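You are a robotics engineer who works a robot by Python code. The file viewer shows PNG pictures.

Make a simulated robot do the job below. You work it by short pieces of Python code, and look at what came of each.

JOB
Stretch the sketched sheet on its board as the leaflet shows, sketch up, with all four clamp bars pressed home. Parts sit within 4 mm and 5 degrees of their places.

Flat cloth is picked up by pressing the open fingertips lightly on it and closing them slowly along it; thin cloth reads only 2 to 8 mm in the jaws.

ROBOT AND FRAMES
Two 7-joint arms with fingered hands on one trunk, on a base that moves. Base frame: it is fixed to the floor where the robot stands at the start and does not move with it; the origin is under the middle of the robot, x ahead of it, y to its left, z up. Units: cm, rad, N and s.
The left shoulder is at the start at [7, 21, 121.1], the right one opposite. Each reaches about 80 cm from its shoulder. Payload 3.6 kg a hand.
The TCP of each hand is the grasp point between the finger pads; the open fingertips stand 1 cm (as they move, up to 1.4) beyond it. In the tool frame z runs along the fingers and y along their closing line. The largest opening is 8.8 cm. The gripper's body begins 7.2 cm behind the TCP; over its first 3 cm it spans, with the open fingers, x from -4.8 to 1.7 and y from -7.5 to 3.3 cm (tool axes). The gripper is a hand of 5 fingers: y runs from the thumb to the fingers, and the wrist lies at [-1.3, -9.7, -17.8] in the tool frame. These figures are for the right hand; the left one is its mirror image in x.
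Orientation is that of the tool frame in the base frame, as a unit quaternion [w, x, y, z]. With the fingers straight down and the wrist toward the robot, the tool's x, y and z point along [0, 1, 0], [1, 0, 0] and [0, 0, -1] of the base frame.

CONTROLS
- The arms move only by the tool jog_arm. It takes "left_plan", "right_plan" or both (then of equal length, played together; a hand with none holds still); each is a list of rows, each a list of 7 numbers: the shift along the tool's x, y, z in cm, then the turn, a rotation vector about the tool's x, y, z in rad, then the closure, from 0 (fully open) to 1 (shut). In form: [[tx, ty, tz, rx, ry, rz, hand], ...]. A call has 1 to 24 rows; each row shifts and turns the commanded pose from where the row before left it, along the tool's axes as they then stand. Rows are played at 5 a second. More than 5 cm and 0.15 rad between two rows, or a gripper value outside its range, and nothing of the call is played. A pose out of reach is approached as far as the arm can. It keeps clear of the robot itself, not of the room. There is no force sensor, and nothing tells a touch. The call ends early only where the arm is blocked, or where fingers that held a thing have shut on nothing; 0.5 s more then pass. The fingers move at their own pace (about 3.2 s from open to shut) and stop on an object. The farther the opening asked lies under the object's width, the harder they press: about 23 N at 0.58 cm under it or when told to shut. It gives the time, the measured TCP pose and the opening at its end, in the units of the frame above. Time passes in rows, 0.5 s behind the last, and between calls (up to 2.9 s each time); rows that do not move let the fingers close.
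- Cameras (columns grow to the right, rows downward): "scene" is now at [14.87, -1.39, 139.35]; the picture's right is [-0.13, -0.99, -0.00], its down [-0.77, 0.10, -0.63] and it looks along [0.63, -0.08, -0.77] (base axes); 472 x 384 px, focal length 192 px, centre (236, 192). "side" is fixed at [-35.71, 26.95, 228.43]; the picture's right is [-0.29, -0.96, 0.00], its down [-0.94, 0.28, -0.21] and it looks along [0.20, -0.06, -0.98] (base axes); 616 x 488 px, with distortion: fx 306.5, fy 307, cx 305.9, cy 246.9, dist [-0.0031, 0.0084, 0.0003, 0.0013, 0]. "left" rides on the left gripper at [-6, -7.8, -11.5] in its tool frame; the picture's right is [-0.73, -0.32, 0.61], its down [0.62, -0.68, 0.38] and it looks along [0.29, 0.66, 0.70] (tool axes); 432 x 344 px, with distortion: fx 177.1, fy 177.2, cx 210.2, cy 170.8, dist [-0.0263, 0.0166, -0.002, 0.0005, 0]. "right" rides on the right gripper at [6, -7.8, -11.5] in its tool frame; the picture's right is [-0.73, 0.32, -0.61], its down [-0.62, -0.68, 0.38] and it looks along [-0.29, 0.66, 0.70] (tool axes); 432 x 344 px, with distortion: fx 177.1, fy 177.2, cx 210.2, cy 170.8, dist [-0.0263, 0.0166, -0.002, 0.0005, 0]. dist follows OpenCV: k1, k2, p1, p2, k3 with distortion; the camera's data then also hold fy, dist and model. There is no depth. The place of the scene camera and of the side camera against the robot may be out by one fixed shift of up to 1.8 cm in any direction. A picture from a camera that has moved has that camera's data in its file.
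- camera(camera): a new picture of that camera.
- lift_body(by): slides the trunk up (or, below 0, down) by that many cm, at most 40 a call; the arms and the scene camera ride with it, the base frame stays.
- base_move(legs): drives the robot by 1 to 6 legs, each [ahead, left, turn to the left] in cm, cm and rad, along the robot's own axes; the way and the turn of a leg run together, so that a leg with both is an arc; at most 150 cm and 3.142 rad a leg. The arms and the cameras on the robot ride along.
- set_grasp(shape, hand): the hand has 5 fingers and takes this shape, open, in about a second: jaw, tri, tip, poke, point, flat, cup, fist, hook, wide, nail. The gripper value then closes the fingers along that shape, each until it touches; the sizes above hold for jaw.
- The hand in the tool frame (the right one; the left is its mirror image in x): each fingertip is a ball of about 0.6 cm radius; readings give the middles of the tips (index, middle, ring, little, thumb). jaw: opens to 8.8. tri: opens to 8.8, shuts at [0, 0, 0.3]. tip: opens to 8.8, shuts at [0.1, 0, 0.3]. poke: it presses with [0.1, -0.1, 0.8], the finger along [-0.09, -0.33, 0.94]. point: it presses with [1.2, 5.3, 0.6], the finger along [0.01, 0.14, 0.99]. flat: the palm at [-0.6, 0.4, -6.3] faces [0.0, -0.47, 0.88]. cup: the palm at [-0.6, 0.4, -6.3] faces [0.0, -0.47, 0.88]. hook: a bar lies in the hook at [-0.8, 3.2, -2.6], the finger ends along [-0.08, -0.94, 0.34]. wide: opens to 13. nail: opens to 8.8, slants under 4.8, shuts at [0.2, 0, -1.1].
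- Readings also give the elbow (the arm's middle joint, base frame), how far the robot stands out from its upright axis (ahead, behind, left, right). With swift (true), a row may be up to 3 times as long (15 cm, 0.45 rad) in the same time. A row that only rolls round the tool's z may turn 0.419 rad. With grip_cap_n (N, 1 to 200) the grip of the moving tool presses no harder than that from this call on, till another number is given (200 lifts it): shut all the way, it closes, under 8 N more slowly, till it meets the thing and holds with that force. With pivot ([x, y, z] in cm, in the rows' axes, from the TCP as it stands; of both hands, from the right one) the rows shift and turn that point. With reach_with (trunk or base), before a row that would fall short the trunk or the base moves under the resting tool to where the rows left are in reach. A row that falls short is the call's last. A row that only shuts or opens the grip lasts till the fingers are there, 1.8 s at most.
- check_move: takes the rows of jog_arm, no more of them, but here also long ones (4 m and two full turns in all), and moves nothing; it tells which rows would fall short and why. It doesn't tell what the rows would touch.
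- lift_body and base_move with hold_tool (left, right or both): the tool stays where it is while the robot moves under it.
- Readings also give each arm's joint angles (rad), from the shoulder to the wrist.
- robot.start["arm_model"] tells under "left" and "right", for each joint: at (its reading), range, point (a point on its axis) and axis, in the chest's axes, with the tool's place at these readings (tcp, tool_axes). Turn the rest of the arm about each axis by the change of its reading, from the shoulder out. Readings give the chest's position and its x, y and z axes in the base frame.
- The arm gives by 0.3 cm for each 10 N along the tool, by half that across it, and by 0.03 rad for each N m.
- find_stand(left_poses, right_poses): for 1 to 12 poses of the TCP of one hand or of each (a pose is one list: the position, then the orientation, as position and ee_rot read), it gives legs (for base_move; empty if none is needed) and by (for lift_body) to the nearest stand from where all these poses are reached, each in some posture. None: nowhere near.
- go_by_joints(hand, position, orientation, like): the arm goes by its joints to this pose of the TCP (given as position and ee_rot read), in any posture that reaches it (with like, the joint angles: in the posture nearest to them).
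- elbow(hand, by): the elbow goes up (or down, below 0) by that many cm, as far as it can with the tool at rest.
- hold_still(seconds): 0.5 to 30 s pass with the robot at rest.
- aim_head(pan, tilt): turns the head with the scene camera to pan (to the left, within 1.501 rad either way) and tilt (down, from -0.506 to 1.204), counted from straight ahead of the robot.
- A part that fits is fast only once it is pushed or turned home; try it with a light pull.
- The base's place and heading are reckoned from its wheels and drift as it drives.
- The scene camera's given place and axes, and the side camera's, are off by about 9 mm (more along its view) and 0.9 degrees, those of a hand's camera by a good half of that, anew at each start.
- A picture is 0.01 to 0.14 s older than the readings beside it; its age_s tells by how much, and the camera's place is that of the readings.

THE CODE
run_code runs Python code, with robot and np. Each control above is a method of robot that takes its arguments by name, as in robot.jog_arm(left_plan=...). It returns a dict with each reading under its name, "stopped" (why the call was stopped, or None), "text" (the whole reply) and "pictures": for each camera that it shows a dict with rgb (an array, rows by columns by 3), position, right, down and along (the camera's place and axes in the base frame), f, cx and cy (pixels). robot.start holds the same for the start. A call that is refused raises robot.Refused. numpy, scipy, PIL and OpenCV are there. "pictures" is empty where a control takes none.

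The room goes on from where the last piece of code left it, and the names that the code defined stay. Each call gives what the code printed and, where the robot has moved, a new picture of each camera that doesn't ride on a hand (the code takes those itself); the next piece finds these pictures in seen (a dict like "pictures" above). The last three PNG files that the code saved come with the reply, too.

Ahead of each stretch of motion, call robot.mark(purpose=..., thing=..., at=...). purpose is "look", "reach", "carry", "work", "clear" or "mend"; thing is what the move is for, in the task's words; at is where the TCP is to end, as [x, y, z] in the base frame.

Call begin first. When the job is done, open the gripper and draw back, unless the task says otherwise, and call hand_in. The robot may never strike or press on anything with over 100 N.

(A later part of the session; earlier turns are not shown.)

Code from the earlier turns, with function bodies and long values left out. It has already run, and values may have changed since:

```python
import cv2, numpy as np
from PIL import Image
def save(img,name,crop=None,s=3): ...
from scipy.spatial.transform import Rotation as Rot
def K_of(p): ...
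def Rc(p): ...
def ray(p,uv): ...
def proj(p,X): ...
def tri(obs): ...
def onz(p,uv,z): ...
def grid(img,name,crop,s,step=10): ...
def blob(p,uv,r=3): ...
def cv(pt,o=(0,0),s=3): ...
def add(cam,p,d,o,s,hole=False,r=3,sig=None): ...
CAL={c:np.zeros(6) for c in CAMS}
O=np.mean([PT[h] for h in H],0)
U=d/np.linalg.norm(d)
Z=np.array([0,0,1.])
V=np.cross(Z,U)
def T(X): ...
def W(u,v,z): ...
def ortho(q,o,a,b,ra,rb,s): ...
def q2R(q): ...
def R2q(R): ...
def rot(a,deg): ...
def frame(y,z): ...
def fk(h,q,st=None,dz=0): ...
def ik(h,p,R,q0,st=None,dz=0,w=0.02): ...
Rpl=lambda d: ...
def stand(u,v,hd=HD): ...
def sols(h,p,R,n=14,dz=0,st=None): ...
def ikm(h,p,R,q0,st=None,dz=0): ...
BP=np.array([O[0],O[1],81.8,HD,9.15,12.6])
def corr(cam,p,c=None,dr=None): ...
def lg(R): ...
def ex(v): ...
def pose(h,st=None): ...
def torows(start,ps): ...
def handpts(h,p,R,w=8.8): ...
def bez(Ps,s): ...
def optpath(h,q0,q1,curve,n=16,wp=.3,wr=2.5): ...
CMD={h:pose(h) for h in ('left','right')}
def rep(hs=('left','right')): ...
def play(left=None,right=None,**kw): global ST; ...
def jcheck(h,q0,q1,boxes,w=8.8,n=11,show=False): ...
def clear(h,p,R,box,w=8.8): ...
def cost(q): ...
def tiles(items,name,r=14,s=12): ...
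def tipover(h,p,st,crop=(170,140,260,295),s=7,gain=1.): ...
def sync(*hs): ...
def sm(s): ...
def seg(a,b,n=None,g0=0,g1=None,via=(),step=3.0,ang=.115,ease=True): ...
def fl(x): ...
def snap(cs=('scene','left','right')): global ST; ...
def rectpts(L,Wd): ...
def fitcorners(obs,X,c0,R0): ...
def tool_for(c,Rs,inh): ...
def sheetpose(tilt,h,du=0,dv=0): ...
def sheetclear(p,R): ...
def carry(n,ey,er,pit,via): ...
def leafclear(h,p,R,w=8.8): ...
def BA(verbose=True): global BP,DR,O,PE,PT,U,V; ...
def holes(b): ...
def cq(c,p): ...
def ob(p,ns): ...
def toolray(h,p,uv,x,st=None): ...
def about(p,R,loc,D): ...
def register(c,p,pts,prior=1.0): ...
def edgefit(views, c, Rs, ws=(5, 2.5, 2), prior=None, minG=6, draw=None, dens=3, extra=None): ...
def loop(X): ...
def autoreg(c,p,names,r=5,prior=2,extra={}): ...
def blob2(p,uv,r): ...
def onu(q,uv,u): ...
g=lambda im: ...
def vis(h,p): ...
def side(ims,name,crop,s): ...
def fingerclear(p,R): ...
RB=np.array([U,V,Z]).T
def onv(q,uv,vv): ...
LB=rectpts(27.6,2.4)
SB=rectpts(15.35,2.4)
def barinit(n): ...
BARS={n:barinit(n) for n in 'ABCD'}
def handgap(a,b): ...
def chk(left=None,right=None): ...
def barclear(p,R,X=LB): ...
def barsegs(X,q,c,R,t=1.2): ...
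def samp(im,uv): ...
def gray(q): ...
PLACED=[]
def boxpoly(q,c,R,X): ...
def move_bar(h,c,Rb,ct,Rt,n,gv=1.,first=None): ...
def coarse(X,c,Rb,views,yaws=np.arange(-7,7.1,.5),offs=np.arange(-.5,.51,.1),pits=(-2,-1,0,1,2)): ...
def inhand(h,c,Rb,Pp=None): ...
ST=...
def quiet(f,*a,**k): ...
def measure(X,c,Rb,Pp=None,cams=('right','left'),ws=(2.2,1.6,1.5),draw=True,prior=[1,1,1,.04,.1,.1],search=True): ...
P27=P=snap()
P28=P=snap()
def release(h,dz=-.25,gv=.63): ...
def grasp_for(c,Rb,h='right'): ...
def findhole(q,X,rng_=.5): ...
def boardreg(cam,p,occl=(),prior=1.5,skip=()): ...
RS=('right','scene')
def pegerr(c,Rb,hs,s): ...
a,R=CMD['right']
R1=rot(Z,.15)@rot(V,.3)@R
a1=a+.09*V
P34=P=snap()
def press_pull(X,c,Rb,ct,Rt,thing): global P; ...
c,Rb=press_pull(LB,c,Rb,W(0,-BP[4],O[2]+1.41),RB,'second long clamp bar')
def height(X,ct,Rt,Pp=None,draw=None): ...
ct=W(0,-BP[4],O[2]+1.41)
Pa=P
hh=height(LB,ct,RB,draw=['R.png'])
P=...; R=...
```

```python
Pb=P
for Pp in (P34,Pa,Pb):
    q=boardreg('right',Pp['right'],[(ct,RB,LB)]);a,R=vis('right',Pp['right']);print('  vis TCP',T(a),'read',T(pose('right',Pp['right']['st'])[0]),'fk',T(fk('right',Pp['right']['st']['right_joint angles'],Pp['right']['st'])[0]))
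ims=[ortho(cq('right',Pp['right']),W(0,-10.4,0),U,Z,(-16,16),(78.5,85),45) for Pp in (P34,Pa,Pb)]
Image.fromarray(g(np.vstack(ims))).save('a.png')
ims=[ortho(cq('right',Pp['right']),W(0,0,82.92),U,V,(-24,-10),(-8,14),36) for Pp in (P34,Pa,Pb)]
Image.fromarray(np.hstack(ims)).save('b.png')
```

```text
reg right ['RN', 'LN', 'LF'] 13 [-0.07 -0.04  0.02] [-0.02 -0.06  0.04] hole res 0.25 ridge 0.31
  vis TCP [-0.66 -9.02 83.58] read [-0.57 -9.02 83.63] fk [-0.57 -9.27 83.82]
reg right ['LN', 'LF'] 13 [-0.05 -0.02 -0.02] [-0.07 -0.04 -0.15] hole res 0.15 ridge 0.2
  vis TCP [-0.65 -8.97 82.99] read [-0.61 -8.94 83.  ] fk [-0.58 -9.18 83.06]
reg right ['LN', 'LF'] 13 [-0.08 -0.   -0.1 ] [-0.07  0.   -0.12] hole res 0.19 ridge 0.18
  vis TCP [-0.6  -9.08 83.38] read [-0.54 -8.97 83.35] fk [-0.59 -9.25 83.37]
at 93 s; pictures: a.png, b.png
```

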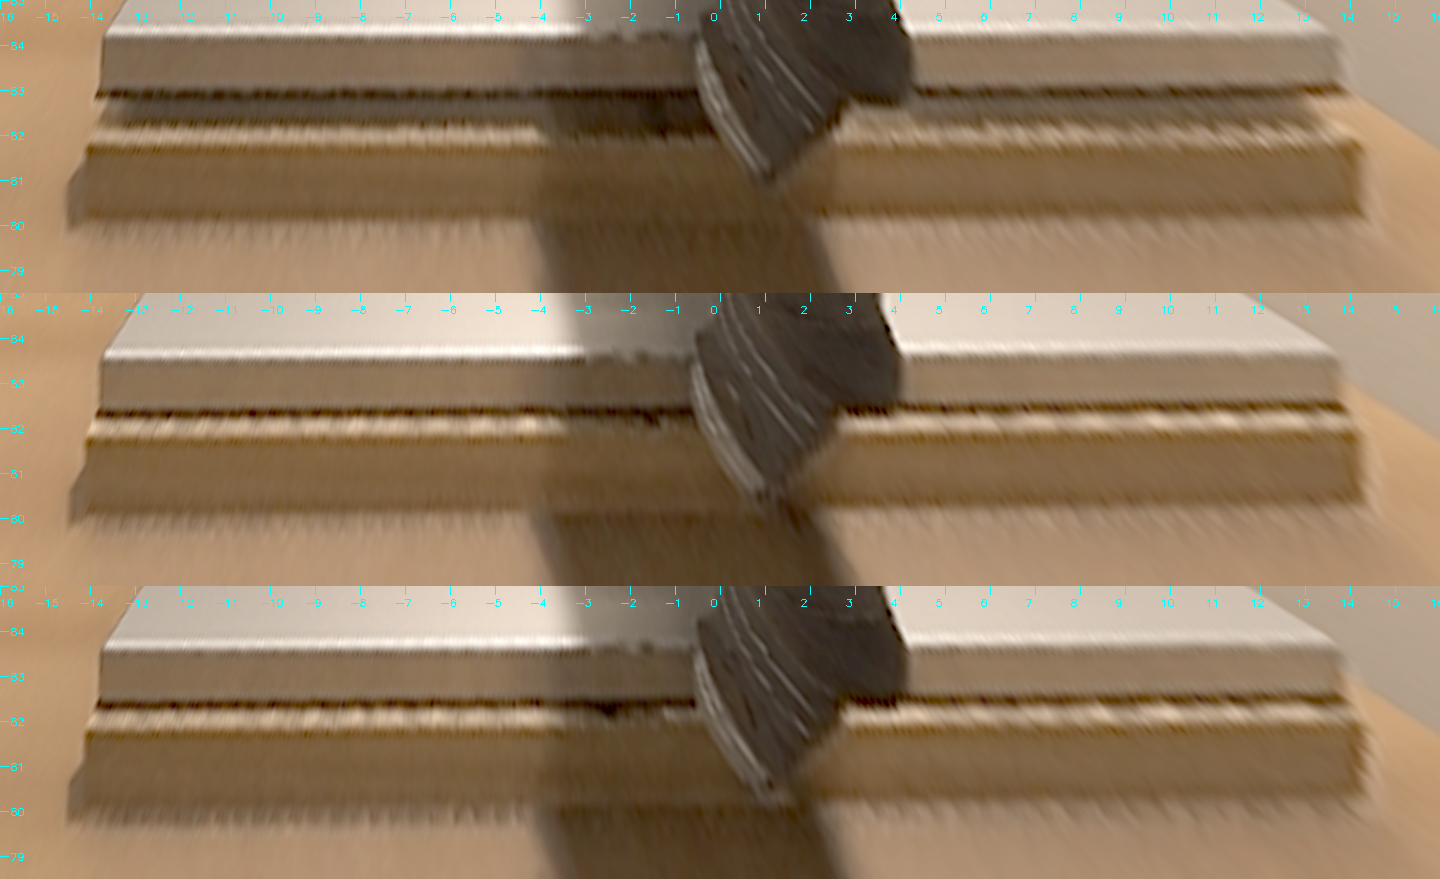

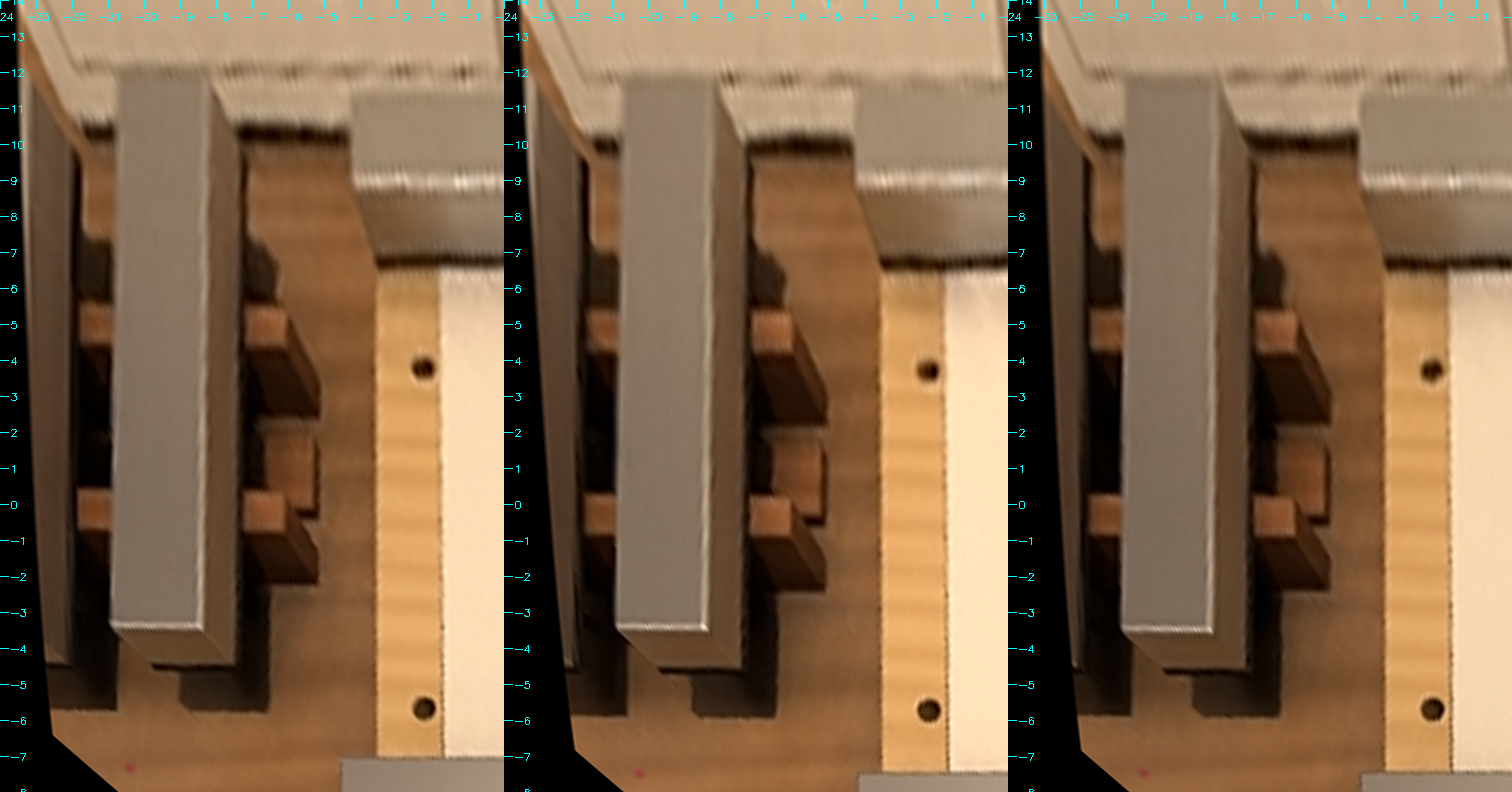

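```python
b,R=CMD['right']
play(right=[(b+z*Z,R,1.) for z in (.15,.3)])
Pc=P=snap();height(LB,ct,RB);q=boardreg('right',P['right'],[(ct,RB,LB)]);print(T(vis('right',P['right'])[0]),T(fk('right',ST['right_joint angles'])[0]),ST['right_fingertips'],Pb['right']['st']['right_fingertips'])
ims=[ortho(cq('right',Pp['right']),W(0,-10.4,0),U,Z,(-16,16),(78.5,85),45) for Pp in (Pa,Pb,Pc)]
Image.fromarray(g(np.vstack(ims))).save('a.png')
```

```text
t 93.5 stopped None chest [4.04, -19.96, 120.97]
right [-0.39 -9.22 83.58] err [ 0.24 -0.13 -0.1 ] [0.26 0.1  0.1 ] w 1.33 [0.428, 1.145, -1.063, 2.272, 0.326, -1.07, 1.168]
edgefit n [105] med 0.47 sd [0.0 [-0.   -9.12 83.84] top over board [1.59 1.86]
reg right ['LN', 'LF'] 12 [-0.15  0.19 -0.13] [ 0.22  0.02 -0.11] hole res 0.4 ridge 0.4
[-0.42 -9.44 83.53] [-0.52 -9.28 83.72] [[0.06, 1.37, 0.32], [-0.92, 1.38, 0.31], [-2.28, 1.28, 0.02], [-3.59, 0.91, -0.99], [-0.1, -1.78, 0.31]] [[0.06, 1.37, 0.32], [-0.92, 1.38, 0.31], [-2.28, 1.28, 0.02], [-3.59, 0.91, -0.99], [-0.1, -1.88, 0.33]]
at 94 s; pictures: scene, side, a.png
```

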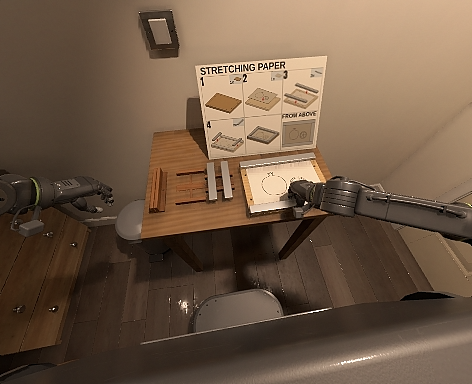

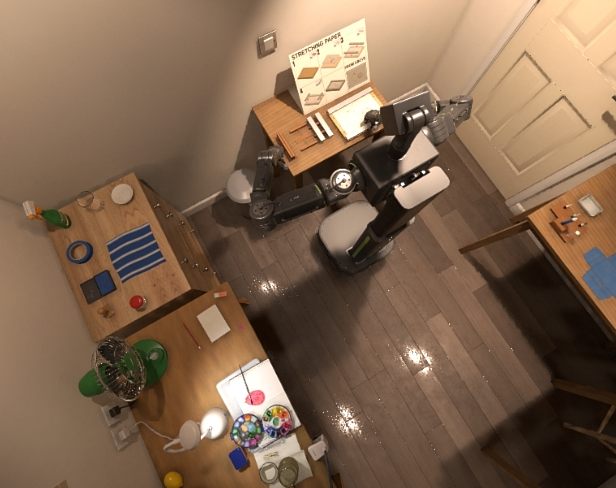

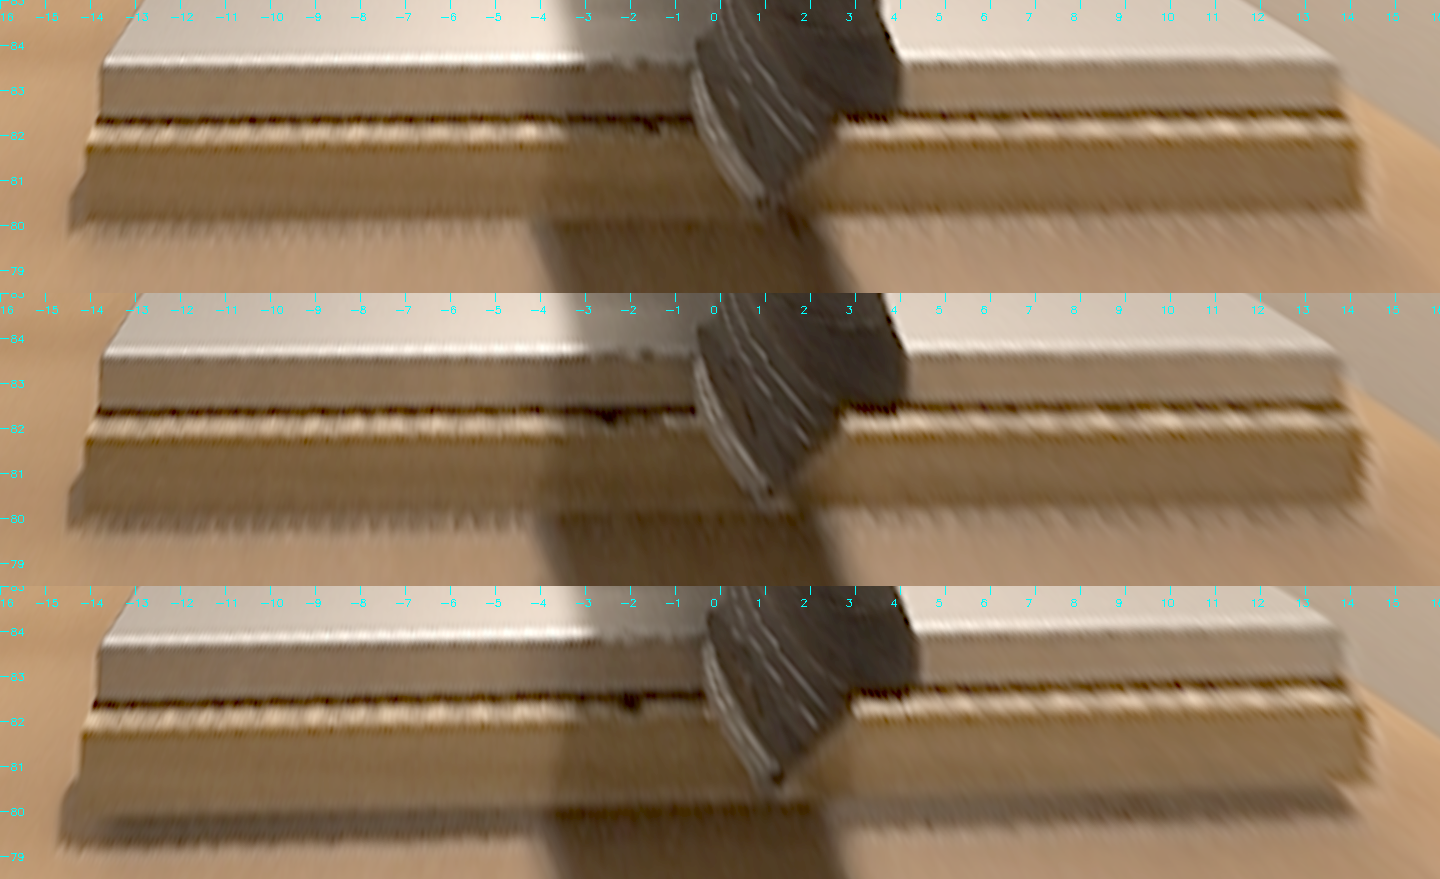

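```python
PLACED.append((W(0,-BP[4],O[2]+1.41),RB,LB))
a,R=CMD['right']
robot.mark(purpose='clear',thing='second long clamp bar',at=fl(a+1.6*Z))
play(right=[(a-.25*Z,R,1.),(a-.5*Z,R,1.),(a-.65*Z,R,1.),(a-.65*Z,R,.62)])
a,R=CMD['right']
gp,gR=grasp_for(W(-24.65,4.22,82.92),BARS['C'][1])
RR=[(a+.8*Z,R,.62),(a+2.2*Z,R,.62)];RR+=seg(RR[-1][:2],(gp+3.2*Z,gR),16,.62,via=[a+5*Z-2*U,gp+6*Z+3*U])
if chk(right=RR):
    robot.mark(purpose='reach',thing='first short clamp bar',at=fl(gp))
    play(right=RR)
    P36=P=snap();qR=cq('right',P['right'])
    c,Rb=edgefit([('right',qR,loop(SB))],*BARS['C'],ws=(5,3,1.5),prior=[1,1,.05,1e-3,1e-3,.1],draw=['R.png']);print(T(c),np.degrees(lg(RB.T@Rb)))
```

```text
t 95.7 stopped None chest [4.01, -19.96, 120.94]
right [-0.43 -9.05 83.07] err [0.19 0.05 0.04] [ 0.22 -0.15 -0.06] w 3.45 [0.419, 1.136, -1.065, 2.258, 0.311, -1.063, 1.168]
max step [(np.float64(2.92), np.float64(0.117))]
every row is in reach
t 100.6 stopped None chest [4.13, -19.88, 120.93]
right [-24.34   3.87  86.05] err [0.3  0.1  0.13] [ 0.37 -0.18 -0.16] w 3.38 [1.026, 0.312, -1.241, 1.262, 1.513, -1.073, -0.864]
edgefit n [71] med 0.34 sd [0.03 0.01 0.03] [0.06 0.06 0.31]
[-24.69   4.31  82.95] [ 0.    0.   88.89]
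at 101 s; pictures: scene, side, R.png
```

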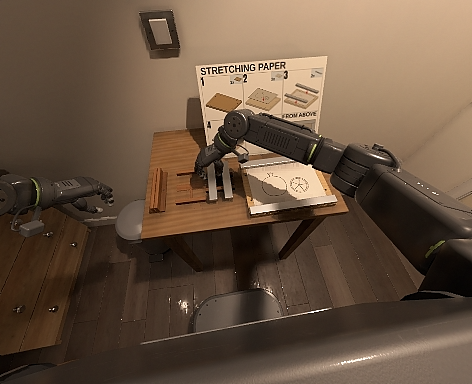

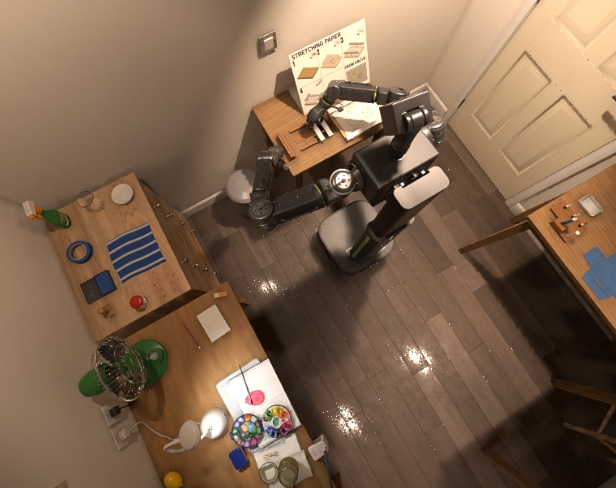

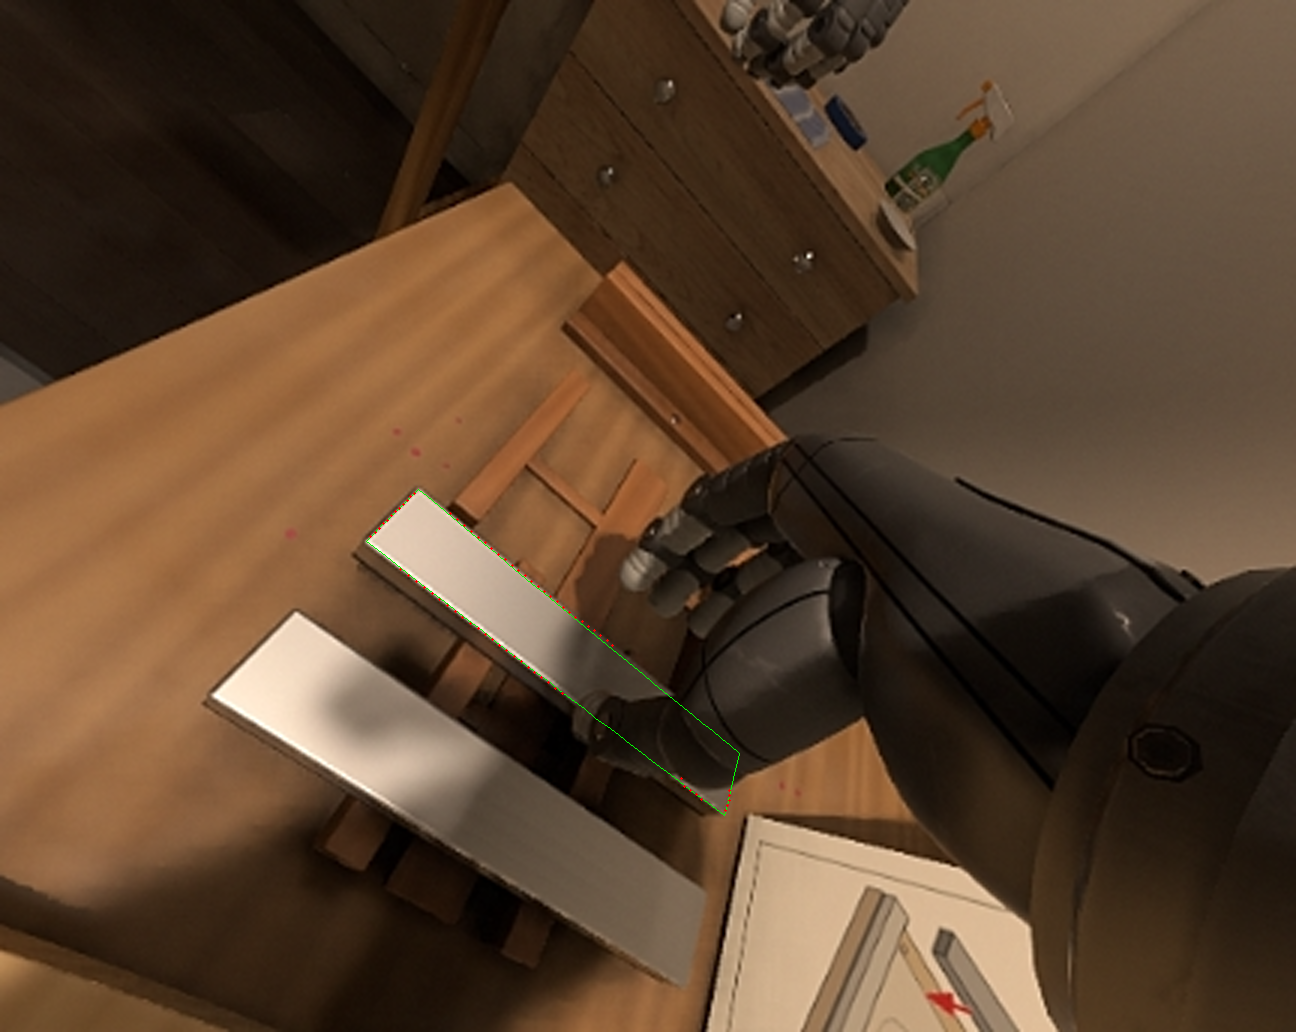

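```python
SB=rectpts(15.4,2.4)
def grasp_for(c,Rb,h='right'):
    R=rot(Z,4)@frame(Rb[:,1],-Z);return c+.45*R[:,0]-.22*Z,R
sync('right')
gp,gR=grasp_for(W(-24.58,4.27,82.92),BARS['C'][1])
play(right=seg(CMD['right'],(gp,gR),5,.62,via=[gp+1.8*Z])+[(gp,gR,1.)])
P37=P=snap();print(ST['right_fingertips'])
qR=cq('right',P['right'])
c,Rb=coarse(SB,W(-24.6,4.3,83.0),BARS['C'][1],[('right',qR)],pits=(0,))
c,Rb=edgefit([('right',qR,barsegs(SB,qR,c,Rb))],c,Rb,ws=(2.5,1.5),prior=[1,1,1,.01,.03,.1],draw=['R.png']);print(T(c),np.degrees(Rot.from_matrix(RB.T@Rb).as_euler('xyz')))
inh=inhand('right',c,Rb)
```

```text
t 103.3 stopped None chest [4.12, -19.88, 120.93]
right [-24.53   3.74  82.56] err [ 0.03 -0.08 -0.14] [-0.24  0.08 -0.23] w 1.71 [0.984, 0.267, -1.25, 1.166, 1.51, -1.051, -0.949]
[[0.43, 1.71, 0.44], [-0.87, 1.56, 0.22], [-2.27, 1.29, 0.04], [-3.56, 1.09, -0.98], [0.21, -1.54, 0.21]]
coarse [46.65 -5.5   0.2   0.  ] [46.65 -0.    0.   -0.  ]
edgefit n [92] med 0.13 sd [0.04 0.02 0.05] [0.46 0.78 0.34]
[-24.78   4.37  82.95] [ 0.93  0.35 83.8 ]
in hand [-0.64  0.21 -0.39] [ 1.17  0.14 -9.05]
at 103 s; pictures: scene, side, R.png
```

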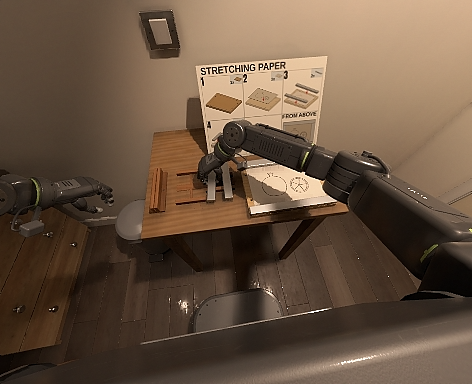

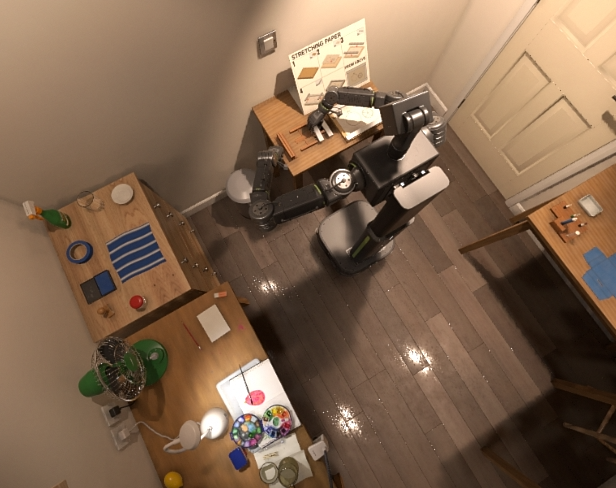

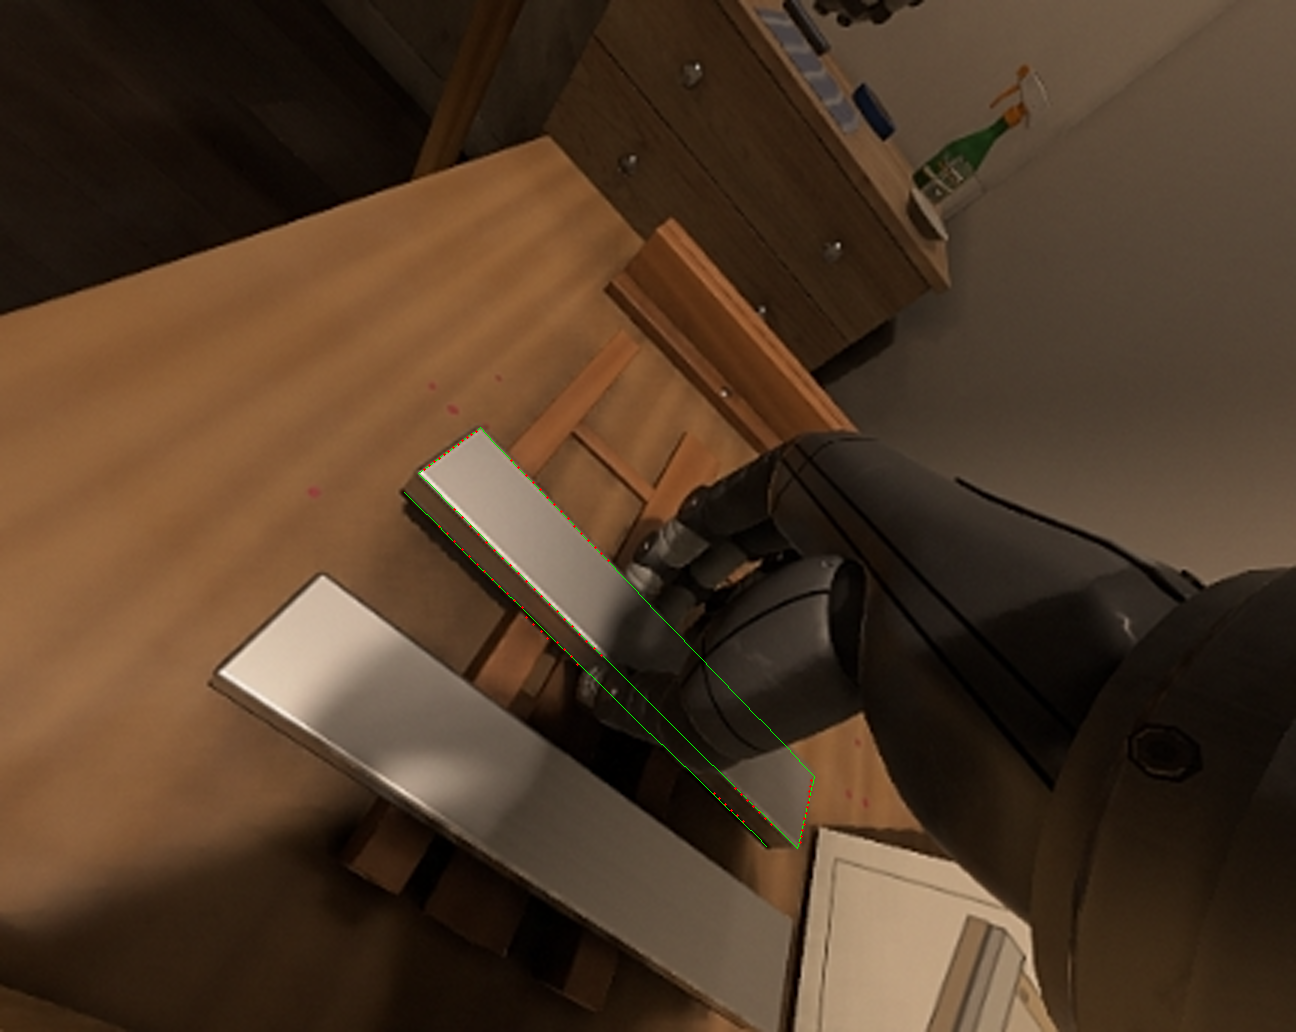

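```python
RV=rot(Z,90)@RB
inh=(inh[0]*[1,.5,1],inh[1]@rot(Z,1))
sync('right');a,R=CMD['right']
ct=W(BP[5],0,O[2]+3.3);tg=tool_for(ct,RV,inh)
RR=[(a+z*Z-y*V,R,1.) for z,y in((.5,0),(1.6,0.05),(3.0,.3))]
RR+=seg(RR[-1][:2],tg,15,1.,via=[a+6.5*Z-3*V+U,tg[0]+4*Z-2*U])
print(np.array([(T(p)[0],barclear(p,R,SB)[0]) for p,R,_ in RR]).T)
if chk(right=RR+[(tg[0]-3*Z,tg[1],1)]):
    robot.mark(purpose='carry',thing='first short clamp bar',at=fl(tg[0]-1.9*Z))
    play(right=RR)
    P38=P=snap();c,Rb=measure(SB,ct,RV,cams=RS);inhand('right',c,Rb);print(pegerr(c,Rb,('RN','RF'),5))
    Image.open('S.png').crop((680,380,1100,700)).resize((1260,960)).save('S.png')
```

```text
[[-24.53 -24.53 -24.53 -24.26 -23.48 -21.99 -19.69 -16.57 -12.75  -8.47  -4.     0.33   4.22   7.45   9.88  11.51  12.42  12.81]
 [ -1.73  -0.63   0.77   1.17   1.64   2.13   2.58   2.96   3.22   3.34   3.31   3.13   2.8    2.36   1.84   1.28   0.75   0.3 ]]
max step [(np.float64(4.48), np.float64(0.008))]
every row is in reach
t 107.8 stopped None chest [4.07, -20.06, 120.95]
right [12.74 -0.32 85.11] err [-0.07  0.29  0.08] [0.19 0.22 0.5 ] w 1.7 [1.018, 1.03, -1.3, 1.225, 2.03, -1.316, -1.716]
reg right ['LN', 'LF'] 13 [-0.08  0.09 -0.02] [-0.28 -0.04  0.16] hole res 0.1 ridge 0.11
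reg scene ['LN', 'LF'] 21 [-0.02 -0.03  0.  ] [ 0.13 -0.06 -0.  ] hole res 0.1 ridge 0.12
fits [(149, 0.16, [12.73, 0.45, 85.58]), (149, 0.16, [12.73, 0.45, 85.58]), (149, 0.16, [12.73, 0.45, 85.58]), (123, 0.13, [12.76, 0.15, 85.59])]
bar [12.73  0.45 85.58] [ 1.76  0.61 94.05] pegs [13.02 -4.56 83.44] [12.31  5.41 83.33] top over board [3.52 3.41]
in hand [-0.75  0.05 -0.57] [ 2.89  0.47 -4.25]
[array([0.41, 0.44]), array([-0.29,  0.41])]
at 108 s; pictures: scene, side, R.png, S.png
```

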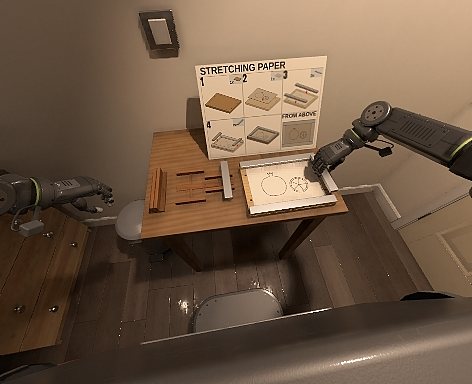

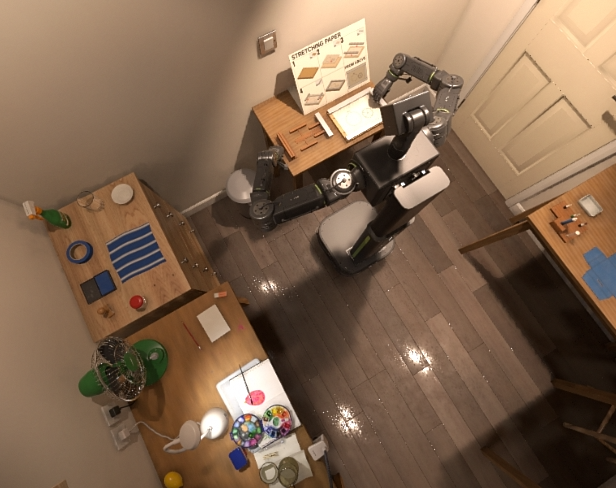

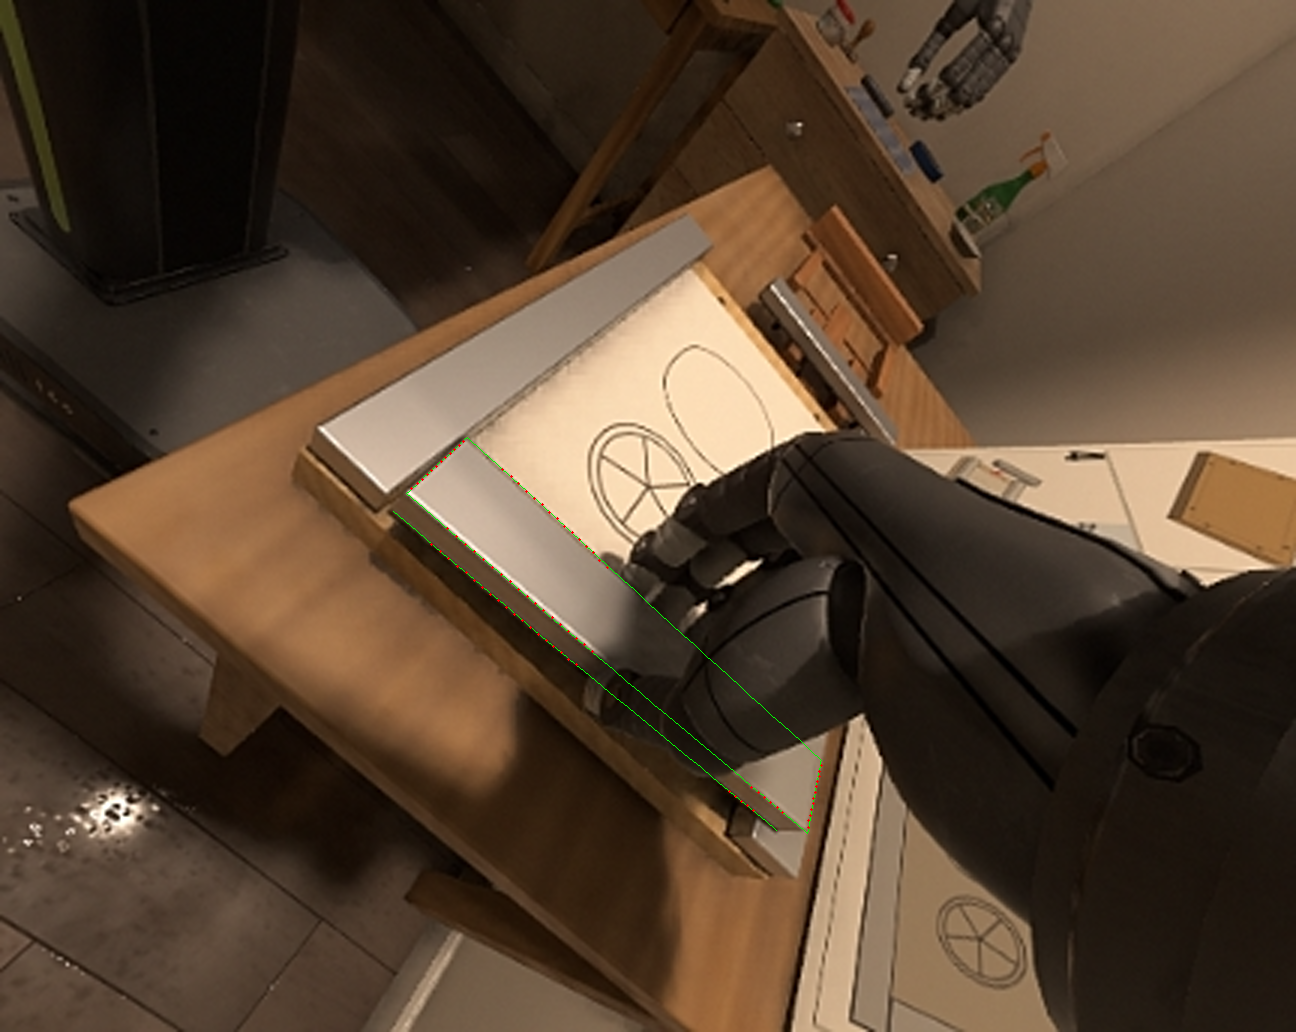

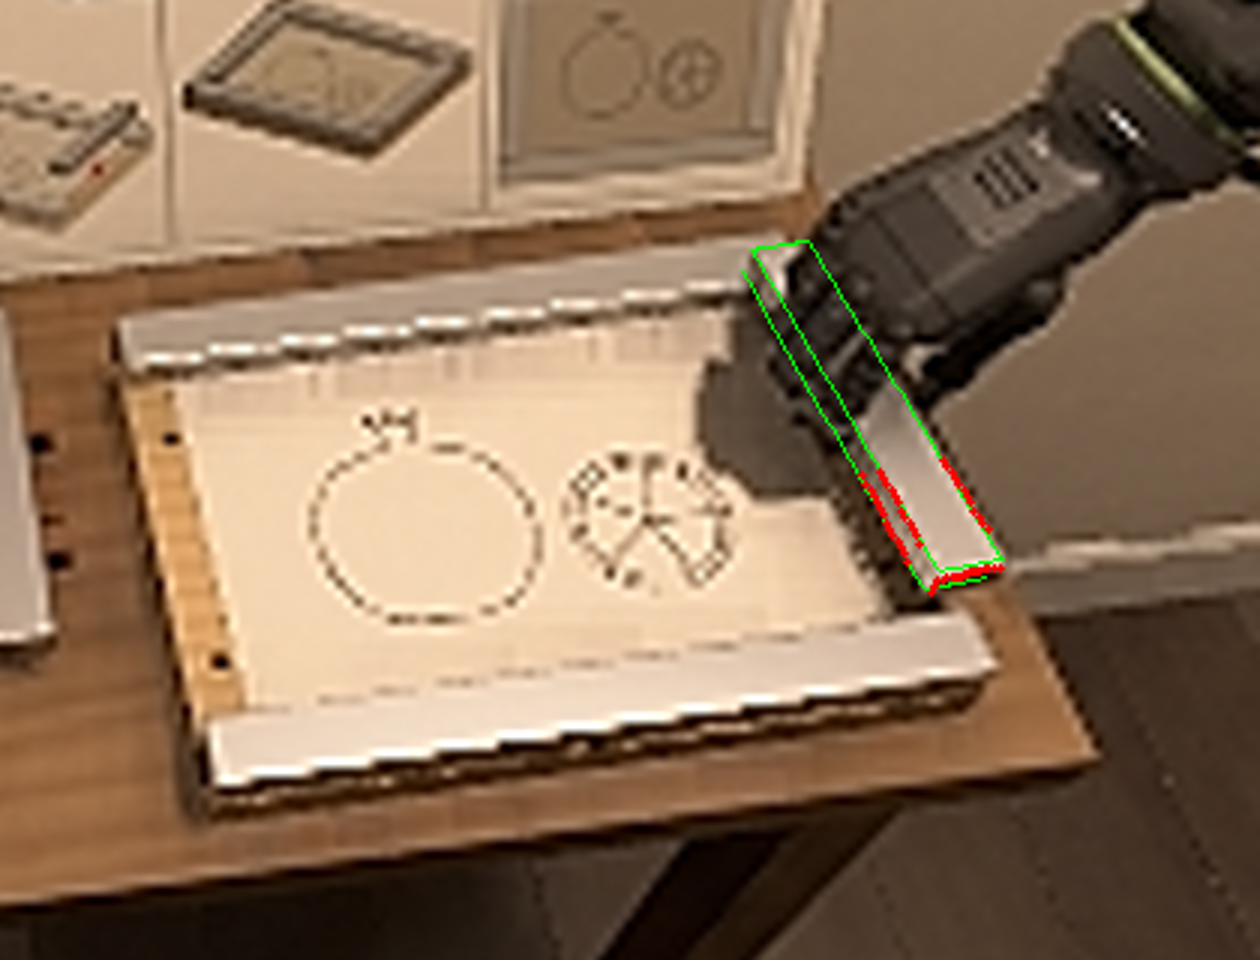

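```python
_boardreg=boardreg
def asm_segs(sgn):
    z=1.41;v0=BP[4]-1.2;v1=BP[4]+1.2;s=[]
    for w in (-1,1):
        s+=[((sgn*13.8,w*v0,z),(sgn*13.8,w*v1,z))]
    s+=[((sgn*13.8,-v1,z),(sgn*2,-v1,z)),((sgn*13.8,-v0,z),(sgn*2,-v0,z))]
    if sgn>0: s+=[((14,-10.5,0),(14,-7,0)),((14,-7,0),(14,10.5,0)),((13.8,v1,z),(11,v1,z))]
    else: s+=[((-11,v0,z),(-2,v0,z)),((-11,v1,z),(-2,v1,z))]
    return s
SGN=1;DRAWA=None
def boardreg(cam,p,occl=(),prior=1.5,skip=()):
    q=_boardreg(cam,p,occl,prior,skip)
    if cam!='right': return q
    c0=W(0,0,O[2]);c1,R1=edgefit([(cam,q,asm_segs(SGN))],c0,RB,ws=(2.5,1.6,1.3),prior=[.1,.1,.06,.003,.003,.004],draw=DRAWA)
    print('  local shift at the end',T(c1+R1@[SGN*12.6,0,0])-[SGN*12.6,0,O[2]],np.degrees(lg(RB.T@R1)))
    D=RB@R1.T;pos=c0+D@(q['position']-c1);Rn=D@Rc(q);R0=Rc(p)
    PE[id(p)]=np.r_[R0.T@(pos-p['position']),lg(R0.T@Rn)]-CAL[cam];return cq(cam,p)
DRAWA=['a.png'];measure(SB,c,Rb,cams=('right',),draw=False,search=False);DRAWA=None
c,Rb=measure(SB,c,Rb,cams=RS,draw=False,search=False);print(pegerr(c,Rb,('RN','RF'),5))
```

```text
reg right ['LN', 'LF'] 13 [-0.08  0.09 -0.02] [-0.28 -0.04  0.16] hole res 0.1 ridge 0.11
edgefit n [151] med 0.31 sd [0.02 0.01 0.03] [0.14 0.14 0.08]
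  local shift at the end [-0.09  0.12 -0.04] [ 0.08  0.12 -0.01]
fits [(87, 0.12, [12.82, 0.34, 85.62])]
bar [12.82  0.34 85.62] [ 1.91  0.71 94.06] pegs [13.1  -4.68 83.48] [12.39  5.29 83.36] top over board [3.56 3.44]
reg right ['LN', 'LF'] 13 [-0.08  0.09 -0.02] [-0.28 -0.04  0.16] hole res 0.1 ridge 0.11
edgefit n [151] med 0.31 sd [0.02 0.01 0.03] [0.14 0.14 0.08]
  local shift at the end [-0.09  0.12 -0.04] [ 0.08  0.12 -0.01]
reg scene ['LN', 'LF'] 21 [-0.02 -0.03  0.  ] [ 0.13 -0.06 -0.  ] hole res 0.1 ridge 0.12
fits [(149, 0.2, [12.79, 0.32, 85.57])]
bar [12.79  0.32 85.57] [ 1.85  0.22 93.79] pegs [13.05 -4.68 83.39] [12.39  5.3  83.35] top over board [3.47 3.43]
[array([0.44, 0.32]), array([-0.22,  0.3 ])]
at 108 s; pictures: a.png
```

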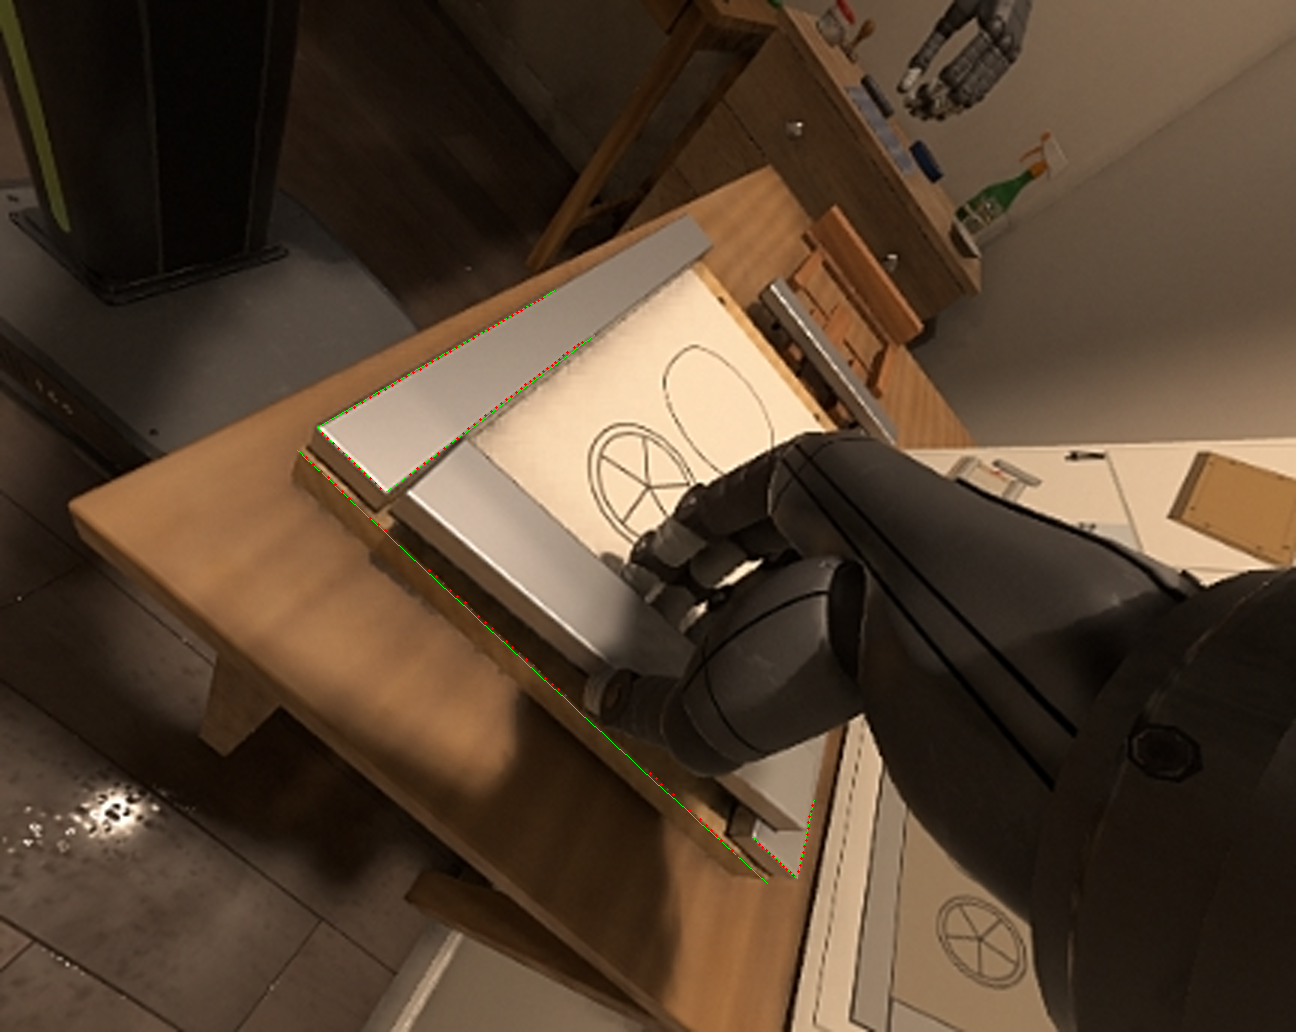

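```python
sync('right');ct=W(BP[5],0,O[2]+2.8)
play(right=move_bar('right',c,Rb,ct,RV@rot([1,0,0],.5),4))
P39=P=snap();c,Rb=measure(SB,ct,RV,cams=('right',),draw=False);print(pegerr(c,Rb,('RN','RF'),5))
c,Rb=measure(SB,c,Rb,cams=RS,search=False);inhand('right',c,Rb);print(pegerr(c,Rb,('RN','RF'),5))
Image.open('S.png').crop((860,430,1070,630)).resize((840,800)).save('S.png')
```

```text
t 109.0 stopped None chest [4.06, -20.06, 120.95]
right [12.45 -0.85 84.34] err [-0.07 -0.21 -0.12] [-0.25 -0.2  -0.28] w 1.7 [0.993, 1.056, -1.304, 1.29, 2.002, -1.23, -1.632]
reg right ['LN', 'LF'] 25 [-0.1   0.06 -0.03] [-0.18 -0.    0.13] hole res 0.08 ridge 0.16
edgefit n [148] med 0.29 sd [0.01 0.01 0.03] [0.14 0.14 0.08]
  local shift at the end [-0.12  0.13 -0.06] [ 0.13  0.14 -0.03]
fits [(87, 0.11, [12.6, -0.07, 84.89]), (89, 0.14, [12.83, -0.08, 85.35]), (89, 0.14, [12.83, -0.08, 85.35]), (89, 0.15, [12.83, -0.08, 85.35])]
bar [12.6  -0.07 84.89] [-1.35  1.6  90.83] pegs [12.73 -5.13 82.83] [12.58  4.87 82.55] top over board [2.91 2.63]
[array([ 0.12, -0.13]), array([-0.02, -0.13])]
reg right ['LN', 'LF'] 25 [-0.1   0.06 -0.03] [-0.18 -0.    0.13] hole res 0.08 ridge 0.16
edgefit n [148] med 0.29 sd [0.01 0.01 0.03] [0.14 0.14 0.08]
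  local shift at the end [-0.12  0.13 -0.06] [ 0.13  0.14 -0.03]
reg scene ['LN', 'LF'] 20 [-0.02 -0.03  0.  ] [ 0.13 -0.06 -0.  ] hole res 0.1 ridge 0.13
fits [(146, 0.15, [12.54, -0.1, 84.76])]
bar [12.54 -0.1  84.76] [-1.59  0.53 90.29] pegs [12.62 -5.11 82.61] [12.57  4.88 82.52] top over board [2.69 2.6 ]
in hand [-0.91  0.08 -0.44] [ 1.24  0.67 -4.02]
[array([ 0.02, -0.11]), array([-0.03, -0.12])]
at 109 s; pictures: scene, side, R.png, S.png
```

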